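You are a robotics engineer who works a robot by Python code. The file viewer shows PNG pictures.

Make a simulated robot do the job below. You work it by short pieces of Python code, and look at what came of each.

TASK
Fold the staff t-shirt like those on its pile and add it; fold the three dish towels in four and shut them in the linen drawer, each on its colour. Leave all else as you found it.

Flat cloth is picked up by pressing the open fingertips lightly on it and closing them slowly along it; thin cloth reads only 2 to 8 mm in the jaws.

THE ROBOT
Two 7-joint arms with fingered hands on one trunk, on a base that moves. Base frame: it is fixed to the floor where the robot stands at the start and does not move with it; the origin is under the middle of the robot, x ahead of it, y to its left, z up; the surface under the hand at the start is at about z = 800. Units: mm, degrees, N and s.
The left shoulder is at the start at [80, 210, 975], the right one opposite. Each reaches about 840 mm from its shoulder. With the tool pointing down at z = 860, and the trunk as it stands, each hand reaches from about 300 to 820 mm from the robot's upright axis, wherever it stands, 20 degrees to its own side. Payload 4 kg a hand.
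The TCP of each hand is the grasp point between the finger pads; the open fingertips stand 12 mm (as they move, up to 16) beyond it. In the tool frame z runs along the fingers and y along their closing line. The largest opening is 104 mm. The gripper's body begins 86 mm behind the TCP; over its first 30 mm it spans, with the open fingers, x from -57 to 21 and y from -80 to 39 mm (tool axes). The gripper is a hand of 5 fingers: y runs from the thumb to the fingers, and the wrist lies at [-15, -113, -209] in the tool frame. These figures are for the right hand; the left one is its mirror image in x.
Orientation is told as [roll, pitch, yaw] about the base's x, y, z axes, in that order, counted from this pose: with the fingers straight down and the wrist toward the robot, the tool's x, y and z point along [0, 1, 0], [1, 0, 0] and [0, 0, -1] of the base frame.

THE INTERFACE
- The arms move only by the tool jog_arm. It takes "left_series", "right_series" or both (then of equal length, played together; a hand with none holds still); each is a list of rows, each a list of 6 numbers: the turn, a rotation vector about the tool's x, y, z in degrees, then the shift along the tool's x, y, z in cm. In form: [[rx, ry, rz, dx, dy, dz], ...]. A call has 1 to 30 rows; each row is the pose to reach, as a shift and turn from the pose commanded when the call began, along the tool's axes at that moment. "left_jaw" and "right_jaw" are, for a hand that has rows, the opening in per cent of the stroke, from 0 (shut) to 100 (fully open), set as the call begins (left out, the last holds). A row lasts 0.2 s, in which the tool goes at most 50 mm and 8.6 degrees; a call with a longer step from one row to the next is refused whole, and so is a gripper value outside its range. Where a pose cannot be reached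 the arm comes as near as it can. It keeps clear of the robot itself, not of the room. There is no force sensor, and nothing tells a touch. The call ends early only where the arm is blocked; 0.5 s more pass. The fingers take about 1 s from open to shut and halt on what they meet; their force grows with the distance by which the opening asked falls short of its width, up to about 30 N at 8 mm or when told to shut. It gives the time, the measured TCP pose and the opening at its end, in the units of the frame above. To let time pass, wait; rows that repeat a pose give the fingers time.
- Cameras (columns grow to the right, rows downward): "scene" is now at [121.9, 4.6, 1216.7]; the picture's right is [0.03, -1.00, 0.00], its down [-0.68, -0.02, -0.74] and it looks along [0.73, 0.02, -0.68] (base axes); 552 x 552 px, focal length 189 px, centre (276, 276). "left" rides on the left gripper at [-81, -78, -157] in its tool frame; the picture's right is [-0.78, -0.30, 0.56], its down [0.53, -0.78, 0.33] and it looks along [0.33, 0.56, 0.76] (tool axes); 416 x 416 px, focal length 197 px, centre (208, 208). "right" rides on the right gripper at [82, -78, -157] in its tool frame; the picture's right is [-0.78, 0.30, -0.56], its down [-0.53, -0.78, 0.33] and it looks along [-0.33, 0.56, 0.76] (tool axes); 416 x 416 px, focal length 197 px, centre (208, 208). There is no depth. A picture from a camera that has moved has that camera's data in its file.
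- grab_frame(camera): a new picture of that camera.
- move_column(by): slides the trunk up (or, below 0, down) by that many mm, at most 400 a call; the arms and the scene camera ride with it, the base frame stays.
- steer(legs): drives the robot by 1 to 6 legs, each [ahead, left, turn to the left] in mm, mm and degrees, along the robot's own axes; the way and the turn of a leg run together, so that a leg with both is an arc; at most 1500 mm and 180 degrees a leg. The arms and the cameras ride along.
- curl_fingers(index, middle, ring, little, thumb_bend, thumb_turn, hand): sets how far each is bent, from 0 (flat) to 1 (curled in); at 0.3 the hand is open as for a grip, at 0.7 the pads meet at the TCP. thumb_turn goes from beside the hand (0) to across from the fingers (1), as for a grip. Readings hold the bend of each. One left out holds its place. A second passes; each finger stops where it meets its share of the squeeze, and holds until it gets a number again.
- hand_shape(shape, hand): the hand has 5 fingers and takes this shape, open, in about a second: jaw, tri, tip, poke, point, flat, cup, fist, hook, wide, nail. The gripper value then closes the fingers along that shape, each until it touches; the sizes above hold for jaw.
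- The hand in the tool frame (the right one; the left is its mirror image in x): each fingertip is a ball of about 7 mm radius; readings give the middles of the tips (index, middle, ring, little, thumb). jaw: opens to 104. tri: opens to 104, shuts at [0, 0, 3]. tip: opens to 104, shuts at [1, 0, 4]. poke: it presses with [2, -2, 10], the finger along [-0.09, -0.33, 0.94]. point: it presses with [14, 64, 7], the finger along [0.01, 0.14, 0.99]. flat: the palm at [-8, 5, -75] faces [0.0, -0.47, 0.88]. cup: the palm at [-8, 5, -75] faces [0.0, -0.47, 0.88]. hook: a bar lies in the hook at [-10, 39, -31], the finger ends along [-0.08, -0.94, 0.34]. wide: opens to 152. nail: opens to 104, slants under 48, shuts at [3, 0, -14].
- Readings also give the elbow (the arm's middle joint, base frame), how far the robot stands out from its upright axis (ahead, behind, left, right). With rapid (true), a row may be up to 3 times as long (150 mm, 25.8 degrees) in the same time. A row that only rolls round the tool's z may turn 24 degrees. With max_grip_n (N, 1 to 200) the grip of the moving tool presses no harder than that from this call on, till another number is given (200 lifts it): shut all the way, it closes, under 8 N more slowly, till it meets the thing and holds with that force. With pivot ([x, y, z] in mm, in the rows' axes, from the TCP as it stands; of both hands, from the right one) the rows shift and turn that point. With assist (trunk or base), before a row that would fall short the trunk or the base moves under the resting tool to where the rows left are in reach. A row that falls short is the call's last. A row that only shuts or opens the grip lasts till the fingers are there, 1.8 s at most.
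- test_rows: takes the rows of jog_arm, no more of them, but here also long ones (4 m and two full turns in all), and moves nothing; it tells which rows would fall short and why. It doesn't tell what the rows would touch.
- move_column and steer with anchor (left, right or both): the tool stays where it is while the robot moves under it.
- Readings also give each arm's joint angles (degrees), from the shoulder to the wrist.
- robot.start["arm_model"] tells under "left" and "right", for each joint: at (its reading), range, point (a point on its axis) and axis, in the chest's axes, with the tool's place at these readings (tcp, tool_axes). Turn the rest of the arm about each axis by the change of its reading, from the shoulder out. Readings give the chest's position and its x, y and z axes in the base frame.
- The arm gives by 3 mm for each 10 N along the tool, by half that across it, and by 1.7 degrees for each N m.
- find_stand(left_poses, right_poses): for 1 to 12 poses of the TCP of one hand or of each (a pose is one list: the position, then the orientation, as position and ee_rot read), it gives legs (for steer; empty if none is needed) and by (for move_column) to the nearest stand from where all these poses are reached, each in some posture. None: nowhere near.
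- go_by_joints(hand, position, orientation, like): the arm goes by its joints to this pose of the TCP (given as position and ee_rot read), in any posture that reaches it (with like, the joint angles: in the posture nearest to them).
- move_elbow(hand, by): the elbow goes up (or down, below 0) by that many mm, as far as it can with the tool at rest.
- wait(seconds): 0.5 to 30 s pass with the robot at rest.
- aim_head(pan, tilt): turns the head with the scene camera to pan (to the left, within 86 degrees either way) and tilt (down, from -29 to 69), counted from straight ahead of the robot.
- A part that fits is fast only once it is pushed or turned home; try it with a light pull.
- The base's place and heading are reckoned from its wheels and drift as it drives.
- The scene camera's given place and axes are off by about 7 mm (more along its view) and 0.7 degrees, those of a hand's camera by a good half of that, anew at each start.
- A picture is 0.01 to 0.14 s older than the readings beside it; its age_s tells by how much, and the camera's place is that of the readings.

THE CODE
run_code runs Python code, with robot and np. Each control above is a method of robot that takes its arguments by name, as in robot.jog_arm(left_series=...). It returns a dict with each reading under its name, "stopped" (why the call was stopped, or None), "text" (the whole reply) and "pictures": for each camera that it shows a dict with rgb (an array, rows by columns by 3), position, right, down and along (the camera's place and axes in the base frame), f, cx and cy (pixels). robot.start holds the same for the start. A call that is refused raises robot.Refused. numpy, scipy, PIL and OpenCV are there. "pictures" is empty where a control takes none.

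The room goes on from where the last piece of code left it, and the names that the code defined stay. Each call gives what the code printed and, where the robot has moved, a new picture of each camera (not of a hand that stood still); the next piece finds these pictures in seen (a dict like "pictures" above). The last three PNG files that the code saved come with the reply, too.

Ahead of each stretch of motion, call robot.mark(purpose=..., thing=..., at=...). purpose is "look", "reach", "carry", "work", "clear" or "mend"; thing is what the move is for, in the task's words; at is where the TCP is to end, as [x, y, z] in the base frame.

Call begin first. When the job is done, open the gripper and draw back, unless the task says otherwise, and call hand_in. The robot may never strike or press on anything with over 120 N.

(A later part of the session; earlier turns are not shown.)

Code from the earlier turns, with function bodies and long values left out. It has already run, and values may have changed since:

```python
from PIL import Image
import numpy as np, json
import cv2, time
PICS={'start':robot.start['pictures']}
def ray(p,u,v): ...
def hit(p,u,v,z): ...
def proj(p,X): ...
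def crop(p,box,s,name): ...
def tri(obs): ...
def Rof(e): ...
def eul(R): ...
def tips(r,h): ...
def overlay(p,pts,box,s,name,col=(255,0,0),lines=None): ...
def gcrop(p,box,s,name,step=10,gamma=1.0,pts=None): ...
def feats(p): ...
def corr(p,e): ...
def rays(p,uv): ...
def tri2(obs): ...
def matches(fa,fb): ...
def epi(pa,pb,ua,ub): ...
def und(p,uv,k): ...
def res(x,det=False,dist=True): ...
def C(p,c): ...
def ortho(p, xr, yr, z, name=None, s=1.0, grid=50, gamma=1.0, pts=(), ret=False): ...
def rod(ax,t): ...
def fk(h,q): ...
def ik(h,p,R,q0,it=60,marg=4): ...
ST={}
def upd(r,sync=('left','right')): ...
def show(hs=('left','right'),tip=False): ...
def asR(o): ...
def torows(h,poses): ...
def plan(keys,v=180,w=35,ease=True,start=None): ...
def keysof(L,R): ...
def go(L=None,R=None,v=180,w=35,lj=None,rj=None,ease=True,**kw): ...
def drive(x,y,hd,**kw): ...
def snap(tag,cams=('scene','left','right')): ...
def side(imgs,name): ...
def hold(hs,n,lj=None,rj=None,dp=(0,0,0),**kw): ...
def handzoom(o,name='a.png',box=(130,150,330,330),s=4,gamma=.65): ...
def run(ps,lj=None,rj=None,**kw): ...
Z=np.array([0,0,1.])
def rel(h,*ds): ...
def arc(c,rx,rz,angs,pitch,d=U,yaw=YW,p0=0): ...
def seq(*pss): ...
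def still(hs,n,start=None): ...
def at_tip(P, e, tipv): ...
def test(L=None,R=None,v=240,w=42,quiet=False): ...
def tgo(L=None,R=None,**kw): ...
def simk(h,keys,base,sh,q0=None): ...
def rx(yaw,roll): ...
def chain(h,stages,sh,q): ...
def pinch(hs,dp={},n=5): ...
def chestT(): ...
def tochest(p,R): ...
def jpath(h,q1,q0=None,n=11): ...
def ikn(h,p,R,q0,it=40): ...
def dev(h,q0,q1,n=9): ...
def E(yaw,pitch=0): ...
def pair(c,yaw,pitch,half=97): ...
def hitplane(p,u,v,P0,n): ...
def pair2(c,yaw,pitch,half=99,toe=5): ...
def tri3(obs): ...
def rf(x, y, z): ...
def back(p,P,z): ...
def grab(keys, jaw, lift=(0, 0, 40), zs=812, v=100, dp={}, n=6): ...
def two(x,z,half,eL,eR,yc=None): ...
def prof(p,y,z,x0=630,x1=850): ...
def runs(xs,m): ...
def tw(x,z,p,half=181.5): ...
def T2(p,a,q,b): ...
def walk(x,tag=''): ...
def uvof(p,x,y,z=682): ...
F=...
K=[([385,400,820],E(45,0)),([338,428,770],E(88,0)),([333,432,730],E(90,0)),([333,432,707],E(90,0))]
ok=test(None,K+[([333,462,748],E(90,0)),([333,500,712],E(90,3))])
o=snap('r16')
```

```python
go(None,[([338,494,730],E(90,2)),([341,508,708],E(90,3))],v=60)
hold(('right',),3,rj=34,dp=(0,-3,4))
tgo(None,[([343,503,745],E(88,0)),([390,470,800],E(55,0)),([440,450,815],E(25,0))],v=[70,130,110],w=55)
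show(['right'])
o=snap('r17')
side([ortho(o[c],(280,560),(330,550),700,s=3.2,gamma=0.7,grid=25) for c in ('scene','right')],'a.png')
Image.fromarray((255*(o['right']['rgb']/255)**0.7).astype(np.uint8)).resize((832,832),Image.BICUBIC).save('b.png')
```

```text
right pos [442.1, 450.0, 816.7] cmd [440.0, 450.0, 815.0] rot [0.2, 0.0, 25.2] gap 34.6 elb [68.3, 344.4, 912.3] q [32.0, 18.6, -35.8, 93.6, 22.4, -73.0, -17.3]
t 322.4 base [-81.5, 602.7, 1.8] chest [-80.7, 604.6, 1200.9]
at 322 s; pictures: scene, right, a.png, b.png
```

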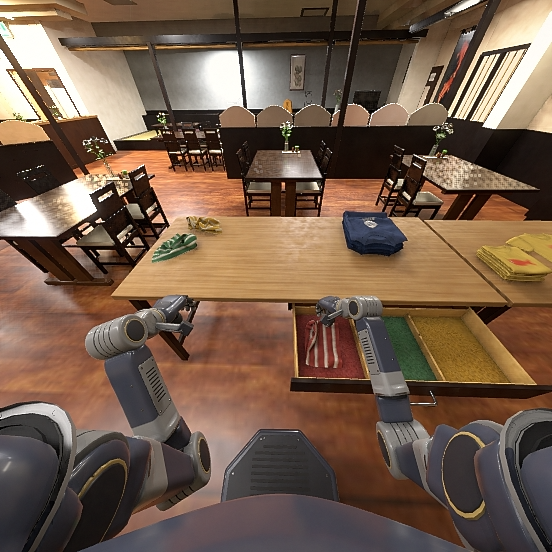

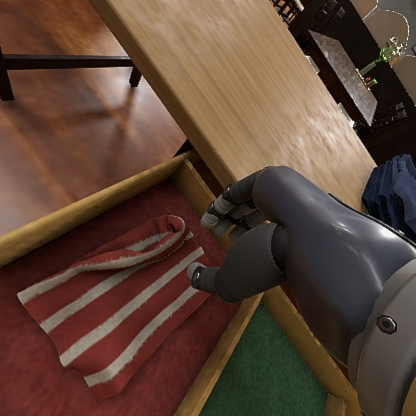

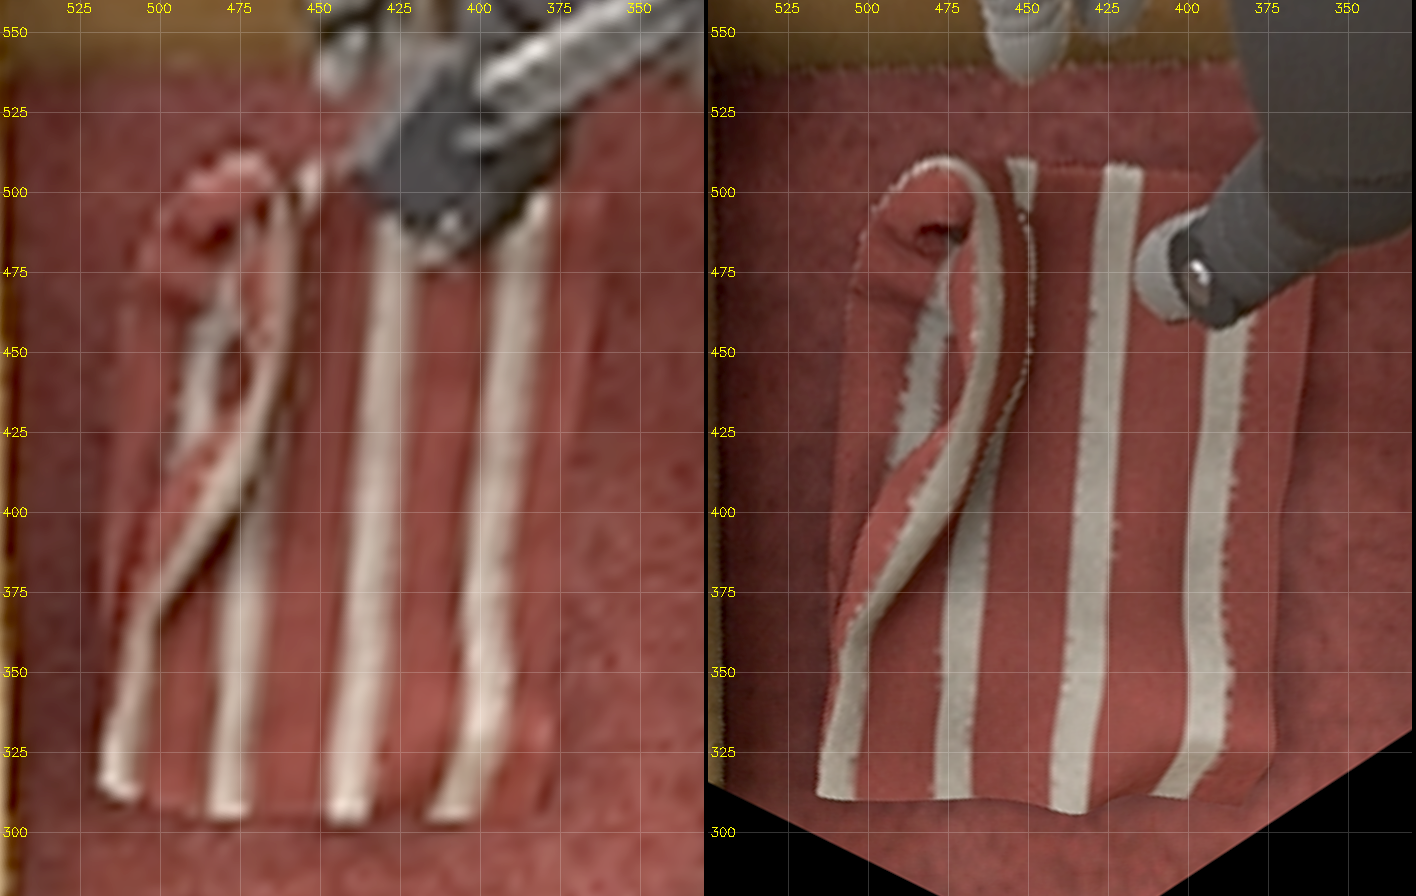

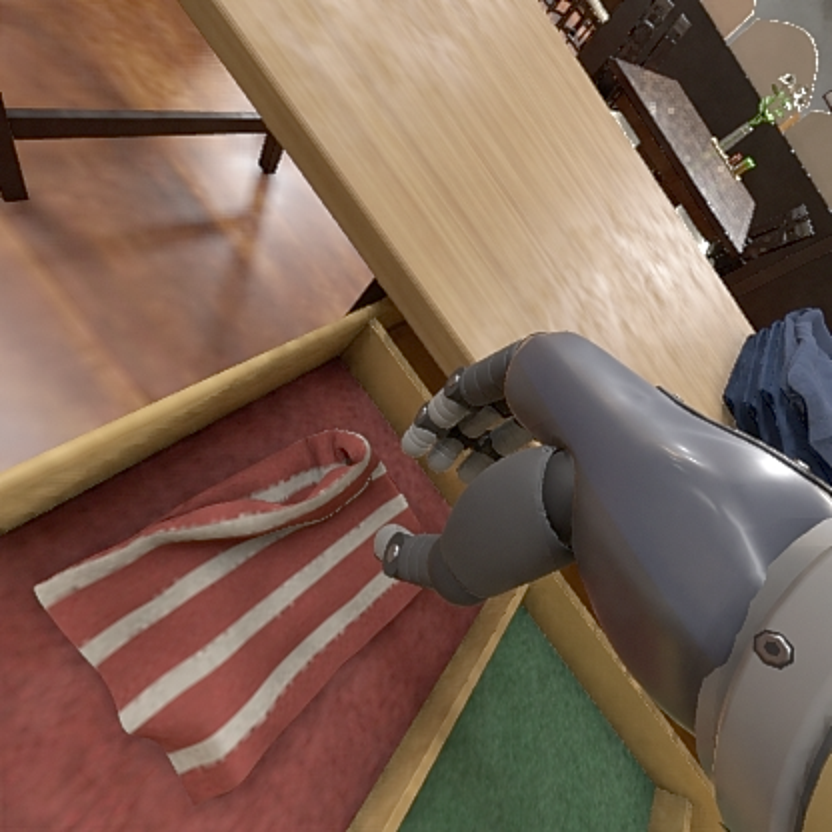

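```python
robot.mark(purpose='mend',thing='red dish towel',at=[470,500,706])
tgo(None,[([462,428,760],E(6,-4)),([466,432,724],E(2,-4)),([469,465,722],E(2,-4)),([472,490,711],E(2,-4)),([473,499,704],E(2,-4))],v=[120,80,70,60,40],w=45,rj=28)
robot.mark(purpose='clear',thing='red dish towel',at=[430,400,850])
tgo(None,[([472,500,745],E(2,-4)),([450,450,815],E(2,-2)),([435,390,850],E(2,0))],v=[80,130,120])
show(['right'])
o=snap('r18')
side([ortho(o[c],(280,560),(330,550),695,s=3.2,gamma=0.7,grid=25) for c in ('scene','right')],'a.png')
Image.fromarray((255*(o['right']['rgb']/255)**0.7).astype(np.uint8)).resize((832,832),Image.BICUBIC).save('b.png')
```

```text
right pos [432.6, 390.4, 846.3] cmd [435.0, 390.0, 850.0] rot [-0.1, 0.0, 2.0] gap 30.5 elb [56.9, 357.6, 909.9] q [32.6, 15.8, -30.9, 102.2, 8.2, -78.5, 0.8]
t 327.4 base [-81.5, 602.7, 1.8] chest [-79.6, 604.5, 1202.0]
at 327 s; pictures: scene, right, a.png, b.png
```

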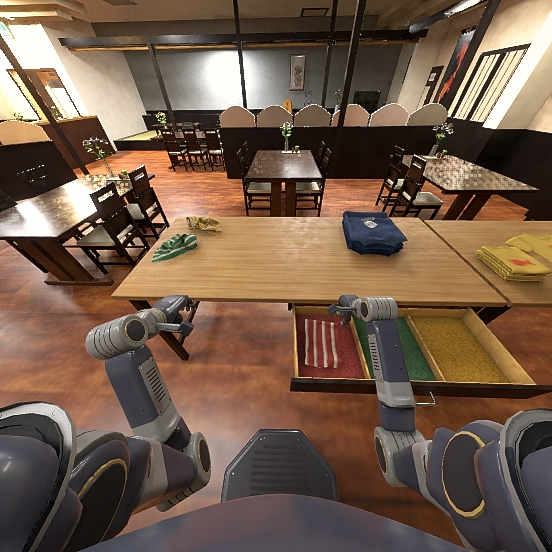

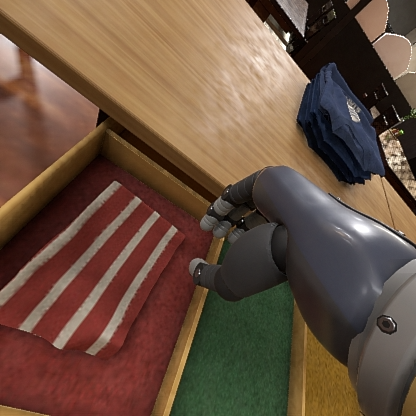

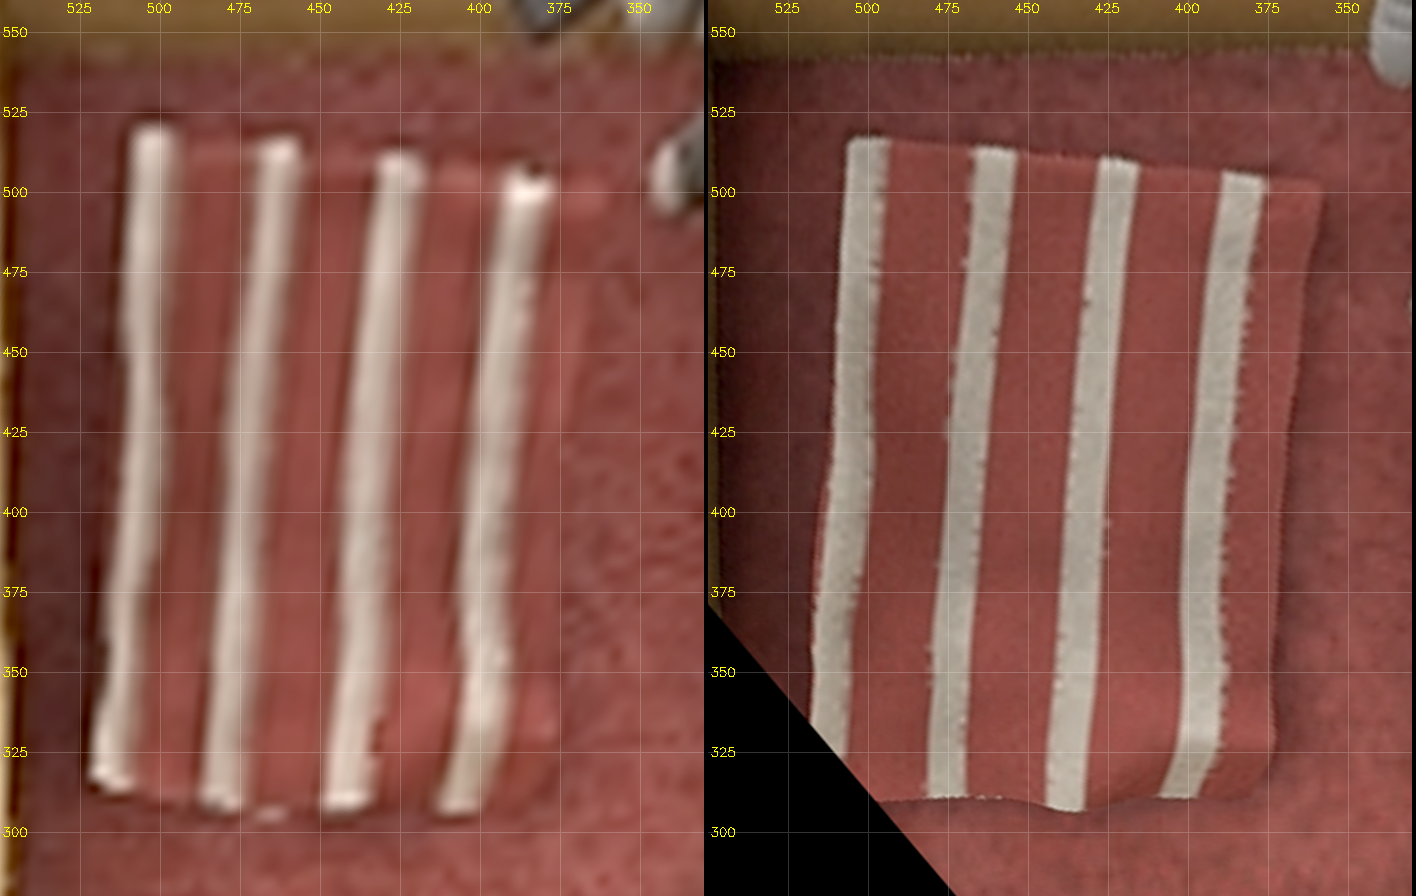

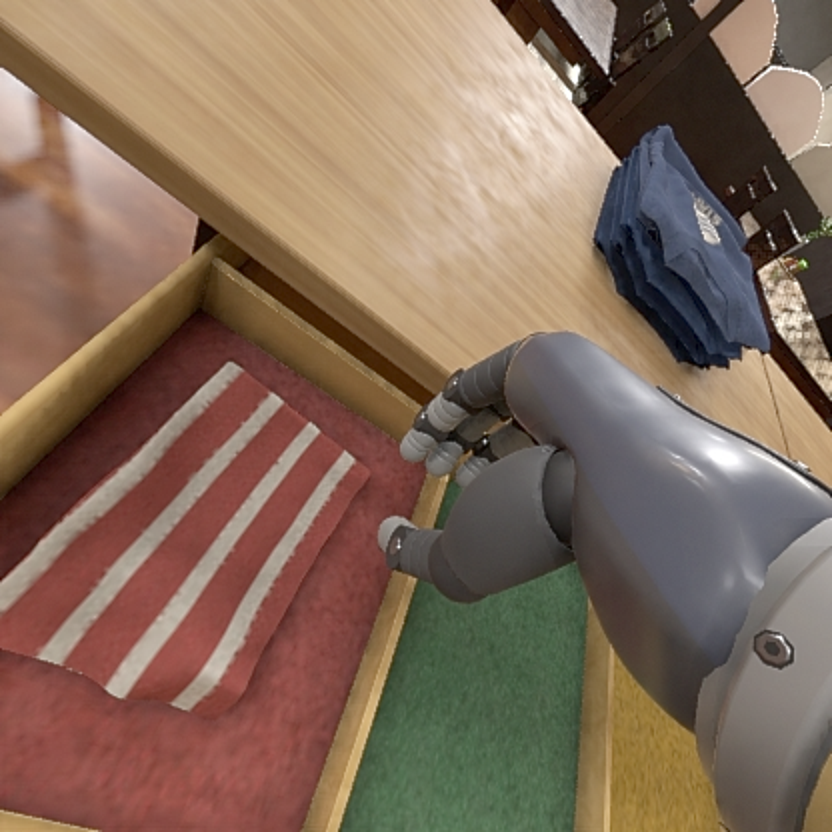

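```python
a=ortho(PICS['r9']['scene'],(700,1320),(950,1420),805,s=1.7,gamma=0.8)
b=ortho(PICS['r4']['left'],(700,1320),(950,1420),805,s=1.7,gamma=0.8)
side([a,b],'a.png')
a=ortho(PICS['r10']['right'],(700,1320),(950,1420),805,s=1.7,gamma=0.8)
b=ortho(PICS['r2']['left'],(700,1320),(950,1420),805,s=1.7,gamma=0.8)
side([a,b],'b.png')
print(list(PICS.keys()))
```

```text
['start', 'L', 'up', 's1', 's2', 's3', 's4', 's5', 's6', 's7', 's8', 's9', 's10', 's11', 's12', 's13', 's14', 's15a', 's15', 's16', 's17', 's18', 's19', 's20', 's21', 's22', 's23', 's24', 's25', 's26', 's27', 's28', 's29', 'd1', 'd2', 'd2b', 'd3', 'd5', 't1', 't2', 't3', 't4', 't5', 't6', 't7', 't8', 't9', 't10', 't11', 't12', 't13', 't14', 't15', 't16', 't17', 't18', 't19', 'r0', 'r1', 'r2', 'r3', 'r4', 'r5', 'r6', 'r7', 'r8', 'r9', 'r10', 'r11', 'r12', 'r13', 'r14', 'r15', 'r16', 'r17', 'r18']
at 327 s; pictures: a.png, b.png
```

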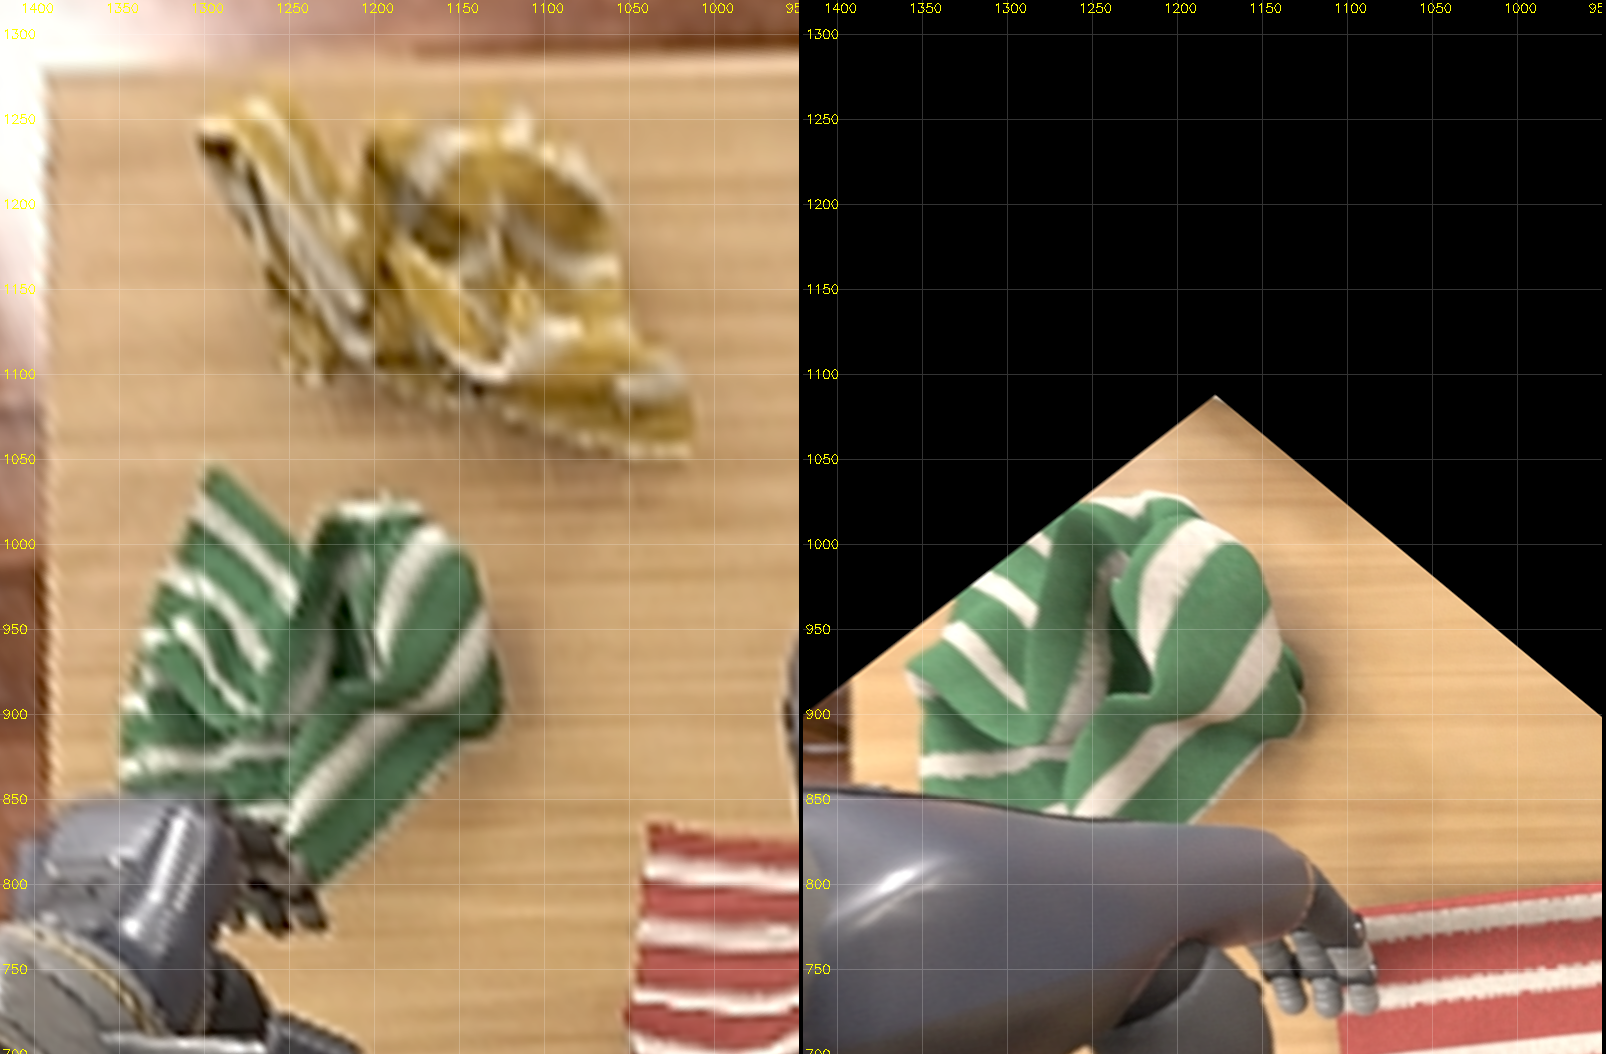

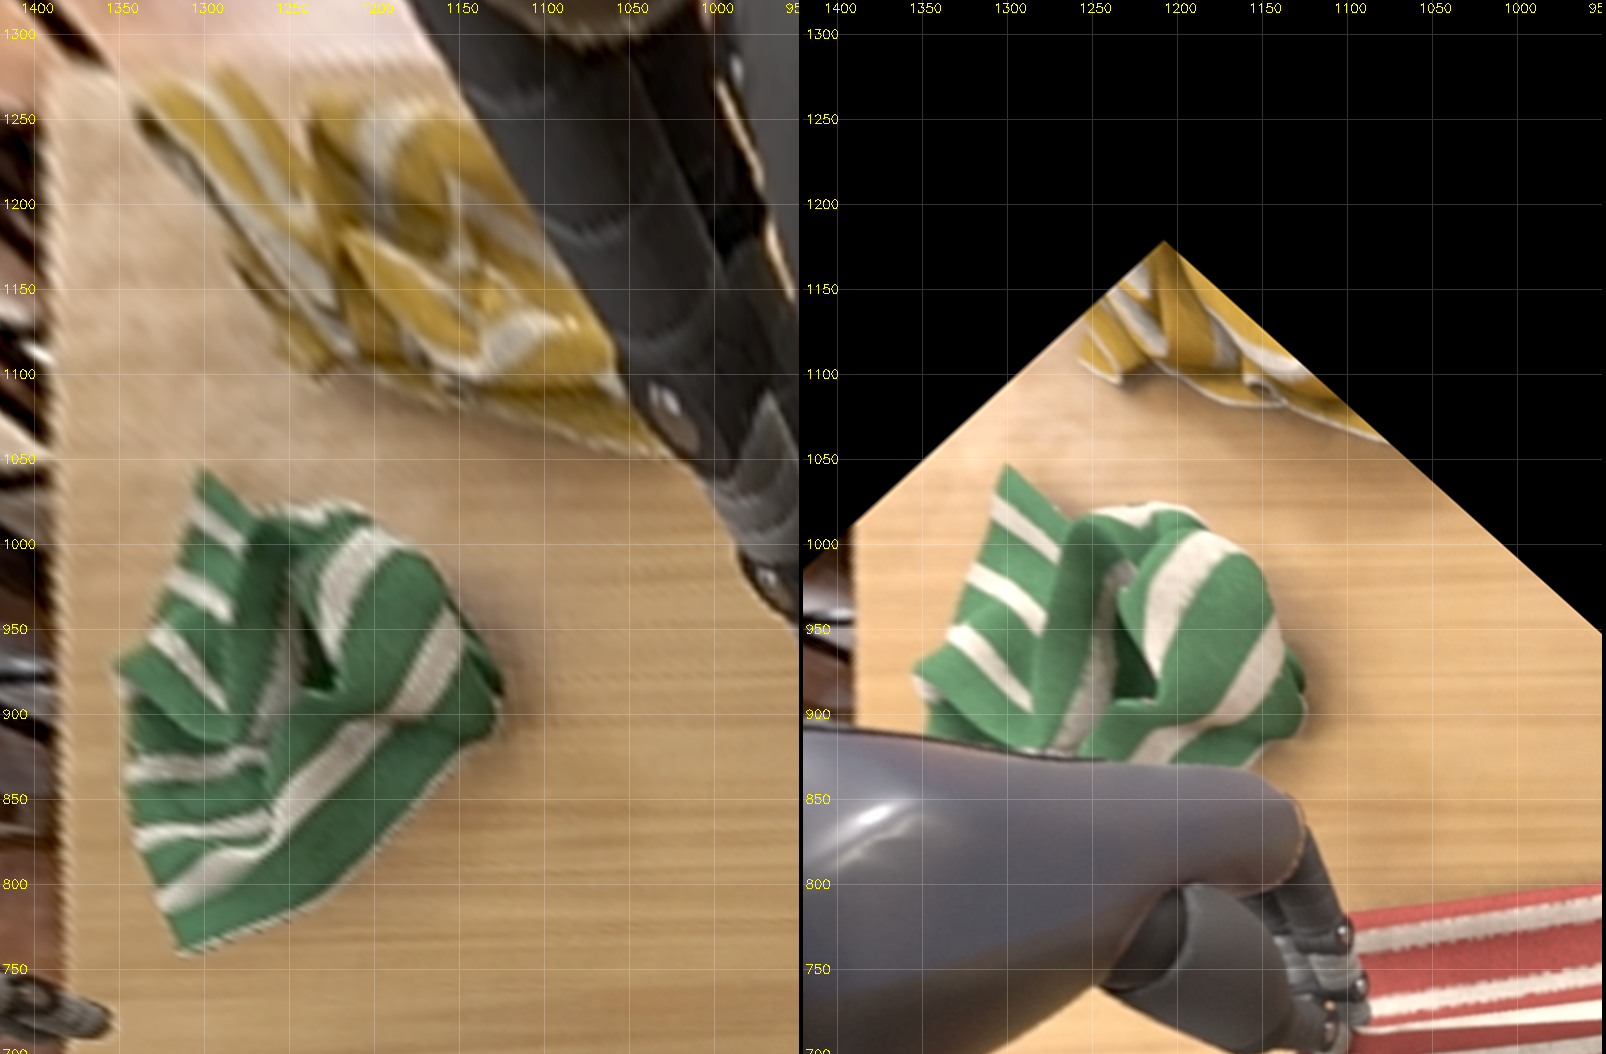

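```python
qL=np.array(ST['left_joint angles']);qR=np.array(ST['right_joint angles'])
b1=(380,970,48); b2=(330,850,1.9)
def rob(b,x,y,z,yaw,p):
    c,s=np.cos(np.radians(b[2])),np.sin(np.radians(b[2])); return ([b[0]+c*x-s*y,b[1]+s*x+c*y,z],E(yaw+b[2],p))
for h,sg,g,yw in (('left',1,(795,1285),88),('right',-1,(998,1278),75)):
    st=[(b1,[([g[0],g[1],900],E(yw,0)),([g[0],g[1],811],E(yw,0)),rob(b1,540,sg*120-20,1000,15,-15),rob(b1,520,sg*122,1220,0,-40)]),
        (b2,[rob(b2,380,sg*122,1175,0,-40),rob(b2,560,sg*122,1010,0,-25),rob(b2,740,sg*122,825,0,-5),rob(b2,575,sg*122,811,0,0),rob(b2,600,sg*122,1040,0,-20),rob(b2,400,sg*122,823,0,-30)]),
        (b2,[rob(b2,566 if sg>0 else 412,0,811,-90*sg,0),rob(b2,566 if sg>0 else 412,0,990,-90*sg,0)])]
    chain(h,st,1202,qL if sg>0 else qR); print()
```

```text
l 0 [-50, 51, 6, 57, -42, -101, 75] elb [217, 38, -204] wr [415, -159, -93]
  l 0 [-52, 46, 10, 48, -44, -90, 83] elb [201, 48, -222] wr [415, -159, -182]
  l 0 [-35, 33, 13, 106, -34, -90, 21] elb [195, 122, -263] wr [378, 72, -29]
  l 0 [-32, 55, 15, 122, -25, -94, -9] elb [273, 80, -189] wr [299, 137, 105]
  l 19 [-74, 56, 27, 143, -62, -94, -26] elb [134, -22, -183] wr [172, 119, 80]
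  l 0 [-58, 37, 56, 112, -22, -68, -15] elb [156, 56, -246] wr [369, 137, -50]
  l 0 [-21, 61, 52, 32, -39, -41, -6] elb [311, 103, -157] wr [609, 137, -178]
  l 0 [-50, 37, 62, 81, -24, -63, -13] elb [176, 66, -245] wr [462, 137, -182]
  l 0 [-49, 52, 52, 101, -29, -73, -20] elb [216, 26, -194] wr [422, 137, -4]
  l 0 [-65, -32, 19, 115, -55, -50, 77] elb [0, 364, -245] wr [197, 137, -255]
  l 411 [-103, -10, 98, 84, 56, -105, -23] elb [70, 260, -296] wr [370, 237, -301]
  l 466 [-103, -48, 84, 96, 91, -84, 22] elb [109, 432, -198] wr [383, 308, -188]

  r 0 [28, 51, -30, 63, 41, -75, -27] elb [268, -325, -203] wr [548, -318, -93]
  r 0 [28, 45, -32, 54, 41, -63, -33] elb [250, -313, -224] wr [548, -318, -182]
  r 0 [27, 34, -36, 110, 20, -84, 8] elb [213, -291, -256] wr [386, -197, -29]
  r 0 [14, 62, -35, 122, 4, -102, 31] elb [325, -286, -155] wr [299, -137, 105]
  r 18 [-77, 56, 29, 143, -63, -92, -26] elb [124, 24, -182] wr [171, -119, 78]
  r 0 [-59, 38, 57, 112, -23, -67, -16] elb [154, -51, -243] wr [369, -137, -50]
  r 0 [-22, 61, 53, 32, -41, -41, -6] elb [311, -102, -156] wr [609, -137, -178]
  r 0 [-51, 38, 63, 81, -25, -62, -14] elb [176, -63, -243] wr [461, -137, -182]
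  r 0 [-50, 53, 53, 101, -30, -73, -21] elb [215, -23, -191] wr [422, -137, -4]
  r 0 [-67, -32, 19, 115, -55, -51, 77] elb [4, -367, -246] wr [197, -137, -255]
  r 0 [-57, 30, 59, 88, 12, -103, -86] elb [140, -84, -265] wr [427, -114, -182]
  r 0 [7, 45, -31, 98, 60, -107, -36] elb [274, -246, -225] wr [427, -114, -3]
at 327 s; pictures: none, as the robot has not moved
```

```python
robot.mark(purpose='reach',thing='green dish towel',at=[800,1290,940])
b0=ST['robot x, y, heading']
tgo([rob(b0,500,80,945,15,-8)],[rob(b0,580,-190,950,28,-8)],v=200,w=45,lj=45,rj=45)
def legs_to(poses):
    cur=np.array(ST['robot x, y, heading'],float); L=[]
    for x,y,hd in poses:
        c,s_=np.cos(np.radians(cur[2])),np.sin(np.radians(cur[2])); d=np.array([c*(x-cur[0])+s_*(y-cur[1]),-s_*(x-cur[0])+c*(y-cur[1])]); t=np.radians(hd-cur[2])
        if abs(t)>1e-4: d=np.linalg.solve(np.array([[np.sin(t),-(1-np.cos(t))],[1-np.cos(t),np.sin(t)]])/t,d)
        L.append([float(d[0]),float(d[1]),float(hd-cur[2])]); cur=np.array([x,y,hd],float)
    return L
r=upd(robot.steer(legs=legs_to([(90,860,18),(375,965,42)])))
show(['left','right'])
o=snap('g1')
side([ortho(o[c],(700,1100),(1080,1420),803,s=1.6,gamma=0.8) for c in ('scene','left','right')],'a.png')
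```

```text
left pos [685.8, 1371.4, 944.4] cmd [685.8, 1371.4, 944.4] rot [0.2, -8.1, 58.8] gap 46.0 elb [393.9, 1197.1, 919.7] q [-31.7, 24.2, 3.4, 107.8, -30.7, -94.7, 30.4]
right pos [930.4, 1231.7, 948.8] cmd [930.4, 1231.7, 948.8] rot [-0.2, -8.1, 71.5] gap 46.4 elb [751.0, 904.6, 954.6] q [28.8, 37.7, -27.9, 92.2, 35.8, -82.0, -18.2]
t 334.5 base [375.5, 969.6, 43.3] chest [382.7, 971.6, 1203.0]
at 334 s; pictures: scene, right, left, a.png
```

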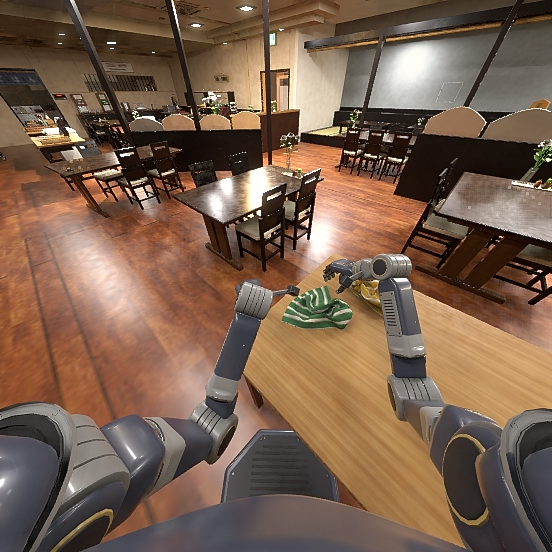

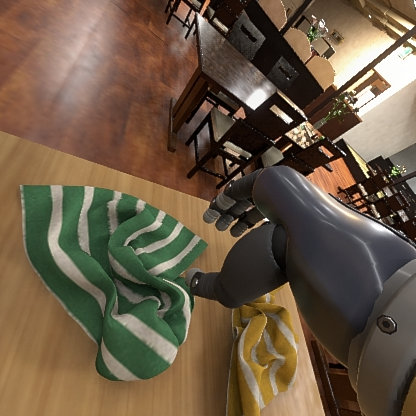

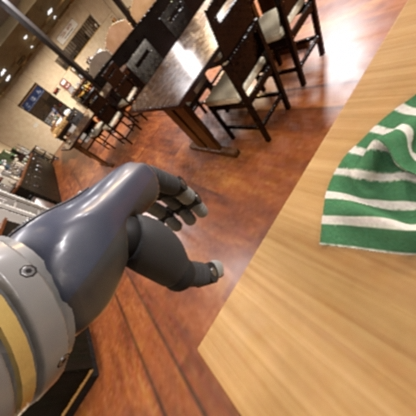

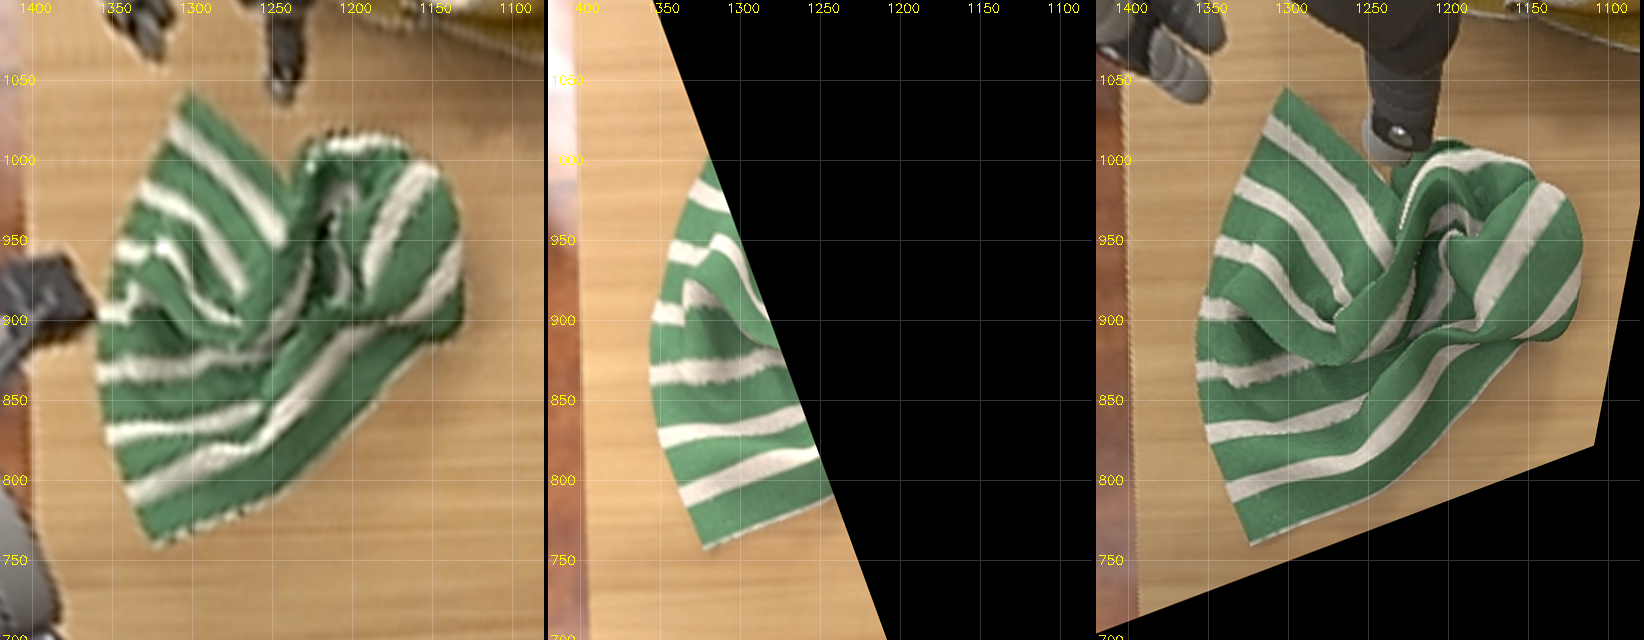

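```python
robot.mark(purpose='reach',thing='green dish towel',at=[803,1304,811])
KL=[([785,1318,880],E(56,-3)),([803,1304,833],E(56,0)),([803,1304,810.5],E(56,0))]
KR=[([985,1283,890],E(80,-3)),([989,1285,833],E(82,0)),([989,1285,810.5],E(82,0))]
if test(KL,KR):
    go(KL,KR,v=[150,110,45],lj=42,rj=42)
    show(['left','right'])
    pinch(('left','right'),n=6)
    go(rel('left',6*Z,(-8,0,55)),rel('right',6*Z,(8,0,55)),v=[25,110],lj=0,rj=0,max_grip_n=30)
    show(['left','right'])
    o=snap('g2'); handzoom(o,'b.png')
```

```text
6 rows: every row is in reach
left pos [803.2, 1303.8, 811.3] cmd [803.0, 1304.0, 810.5] rot [-0.1, 0.0, 56.0] gap 44.0 elb [437.9, 1187.3, 937.8] q [-38.9, 32.5, 1.0, 69.7, -28.9, -77.9, 50.5]
right pos [991.2, 1285.3, 811.3] cmd [989.0, 1285.0, 810.5] rot [0.1, -0.2, 82.1] gap 44.9 elb [779.6, 955.3, 990.2] q [18.7, 48.5, -27.5, 47.5, 44.5, -63.3, -42.7]
t 336.9 base [375.5, 969.6, 43.3] chest [382.6, 971.3, 1203.1]
left pos [796.3, 1303.5, 865.3] cmd [795.0, 1304.0, 865.5] rot [-0.1, 0.1, 56.0] gap 0.0 elb [448.3, 1189.2, 945.6] q [-38.8, 34.7, 1.0, 77.2, -28.1, -86.4, 45.6]
right pos [998.4, 1286.2, 865.4] cmd [997.0, 1285.0, 865.5] rot [0.2, -0.1, 82.1] gap 0.1 elb [794.5, 956.4, 1003.1] q [19.4, 52.4, -26.8, 51.4, 44.0, -70.1, -39.0]
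t 339.9 base [375.5, 969.6, 43.3] chest [384.3, 971.5, 1204.5]
at 340 s; pictures: scene, right, left, b.png
```

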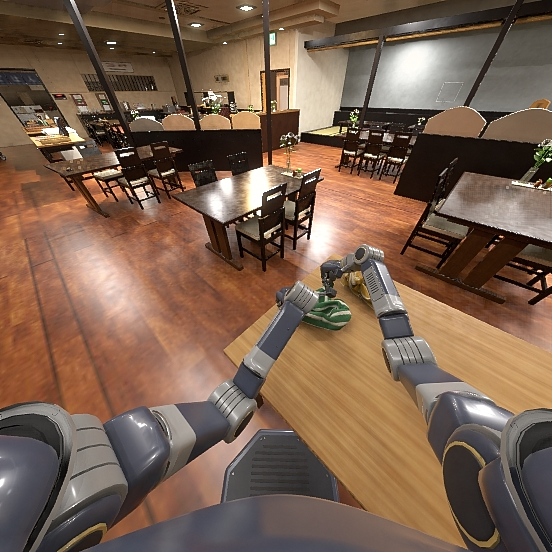

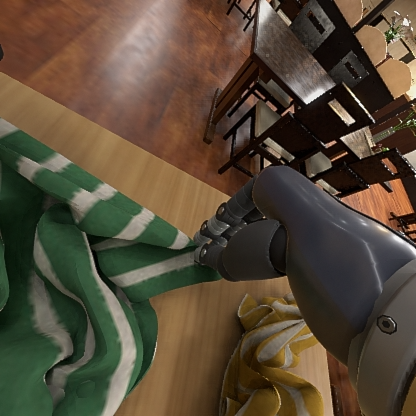

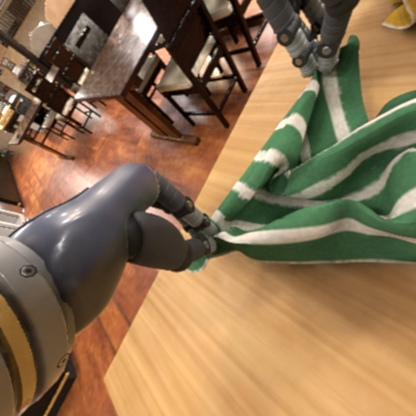

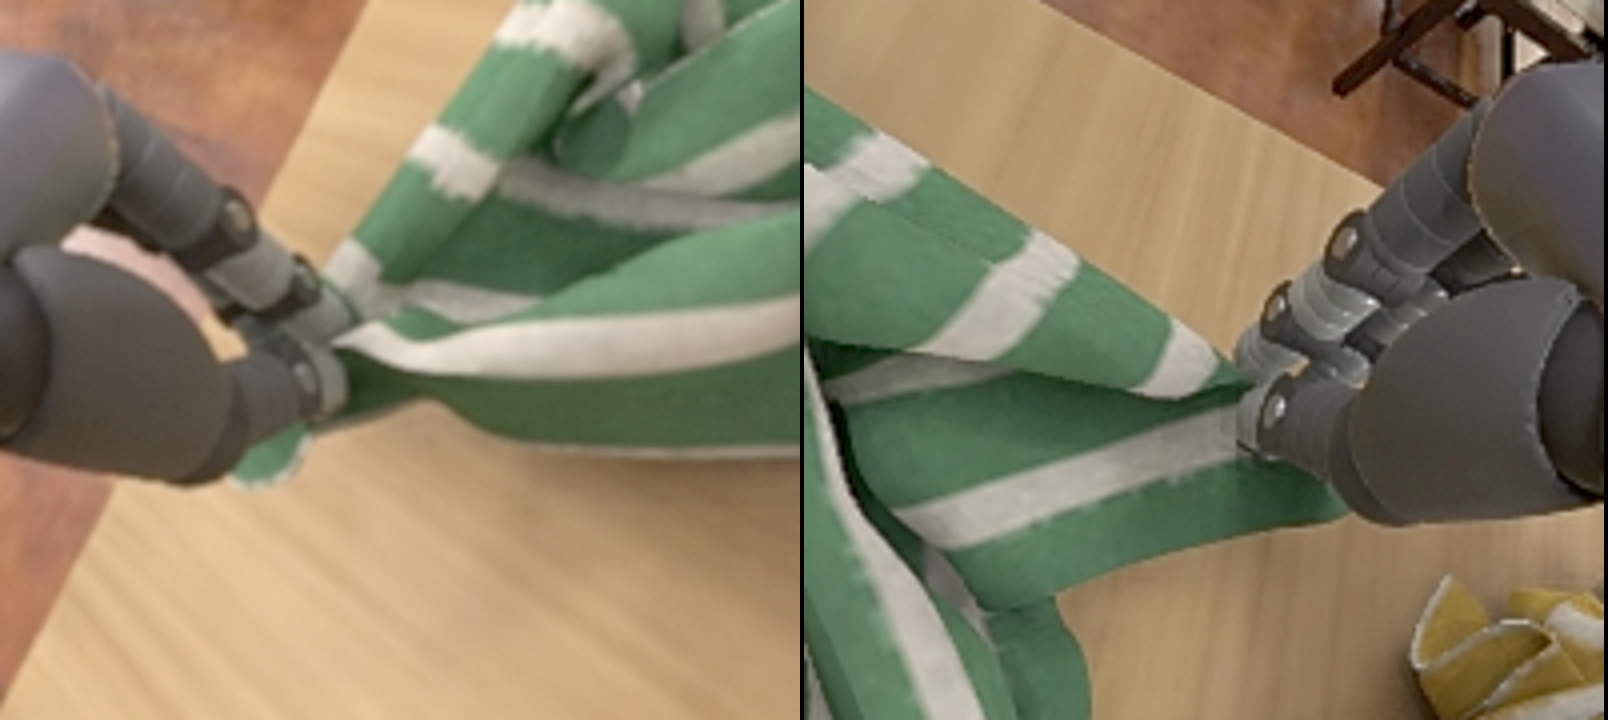

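```python
robot.mark(purpose='work',thing='green dish towel',at=[710,955,1225])
b=ST['robot x, y, heading']
def pr_(b,cx,cy,z,ang,half,tl,tr,p):
    c,s=np.cos(np.radians(ang)),np.sin(np.radians(ang))
    return rob(b,cx-s*half,cy+c*half,z,ang-tl,p),rob(b,cx+s*half,cy-c*half,z,ang+tr,p)
ks=[pr_(b,560,-110,980,35,108,28,2,-10),pr_(b,510,-60,1110,17,112,22,8,-25),pr_(b,470,0,1230,0,113,18,12,-40)]
tgo([k[0] for k in ks],[k[1] for k in ks],v=170,w=35)
o=snap('g3')
gcrop(o['scene'],(190,180,370,380),5,'a.png',gamma=0.8)
show(['left','right'])
```

```text
left pos [639.1, 1373.7, 1229.5] cmd [640.1, 1374.2, 1230.0] rot [-0.4, -40.0, 25.4] gap 0.0 elb [514.8, 1282.9, 1028.7] q [-17.5, 58.4, 12.9, 131.5, 5.3, -113.2, -10.1]
right pos [793.7, 1208.8, 1231.9] cmd [795.1, 1209.7, 1230.0] rot [0.3, -39.9, 55.1] gap 0.1 elb [820.4, 988.4, 1054.5] q [15.3, 63.9, -25.1, 131.7, 20.2, -108.7, 26.5]
t 343.6 base [375.5, 969.6, 43.3] chest [381.5, 972.6, 1202.8]
at 344 s; pictures: scene, right, left, a.png
```

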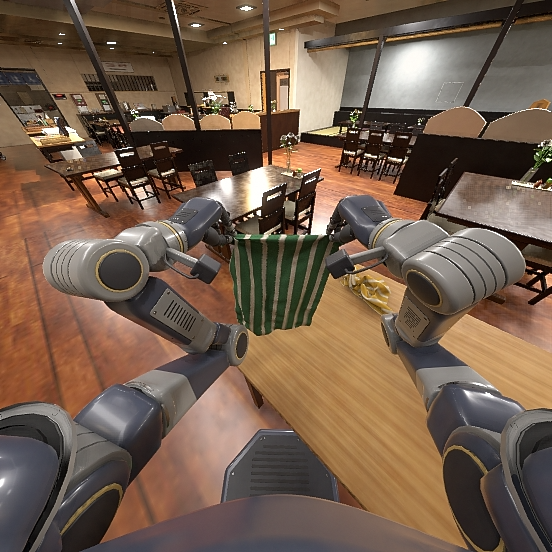

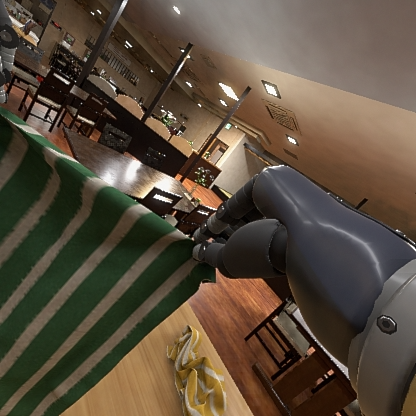

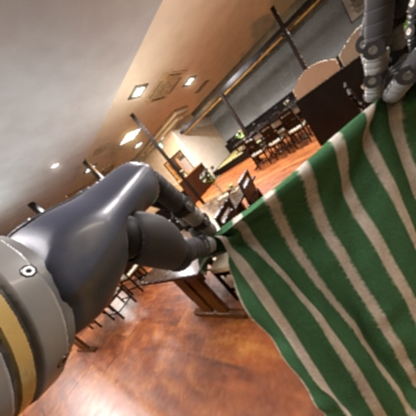

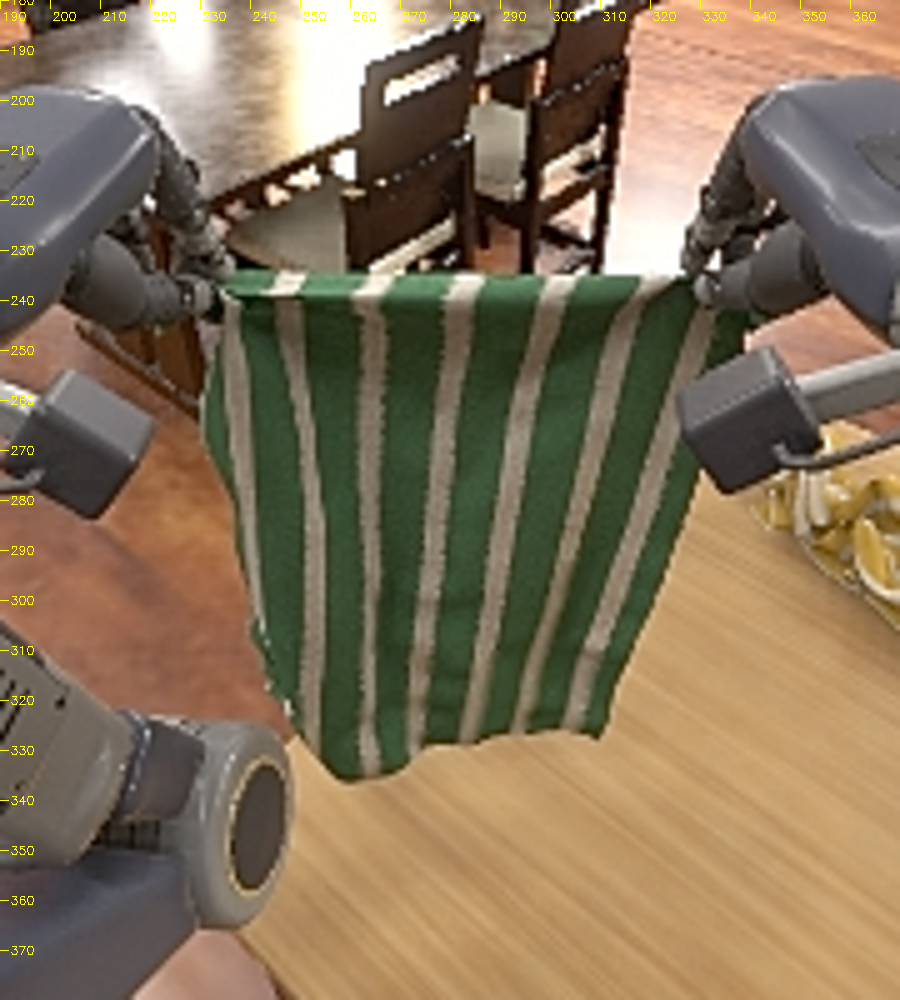

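```python
robot.mark(purpose='carry',thing='green dish towel',at=[740,850,1230])
drive(270,835,1.9)
show(['left','right'])
o=snap('g4')
gcrop(o['scene'],(190,200,370,360),5,'a.png',gamma=0.8)
side([cv2.resize(o[c]['rgb'],None,fx=1.8,fy=1.8,interpolation=cv2.INTER_CUBIC) for c in ('left','right')],'b.png')
```

```text
left pos [743.1, 958.8, 1226.9] cmd [743.1, 958.8, 1226.9] rot [-0.3, -40.0, -17.4] gap 0.0 elb [586.5, 973.7, 1028.7] q [-17.6, 58.2, 12.8, 131.5, 5.2, -113.0, -10.1]
right pos [746.5, 733.1, 1232.8] cmd [746.5, 733.1, 1232.8] rot [0.3, -39.9, 12.4] gap 0.1 elb [613.6, 554.9, 1055.9] q [15.2, 64.0, -25.0, 131.7, 20.2, -108.8, 26.5]
t 346.5 base [282.3, 836.4, 0.8] chest [283.3, 837.9, 1203.3]
at 347 s; pictures: scene, right, left, a.png, b.png
```

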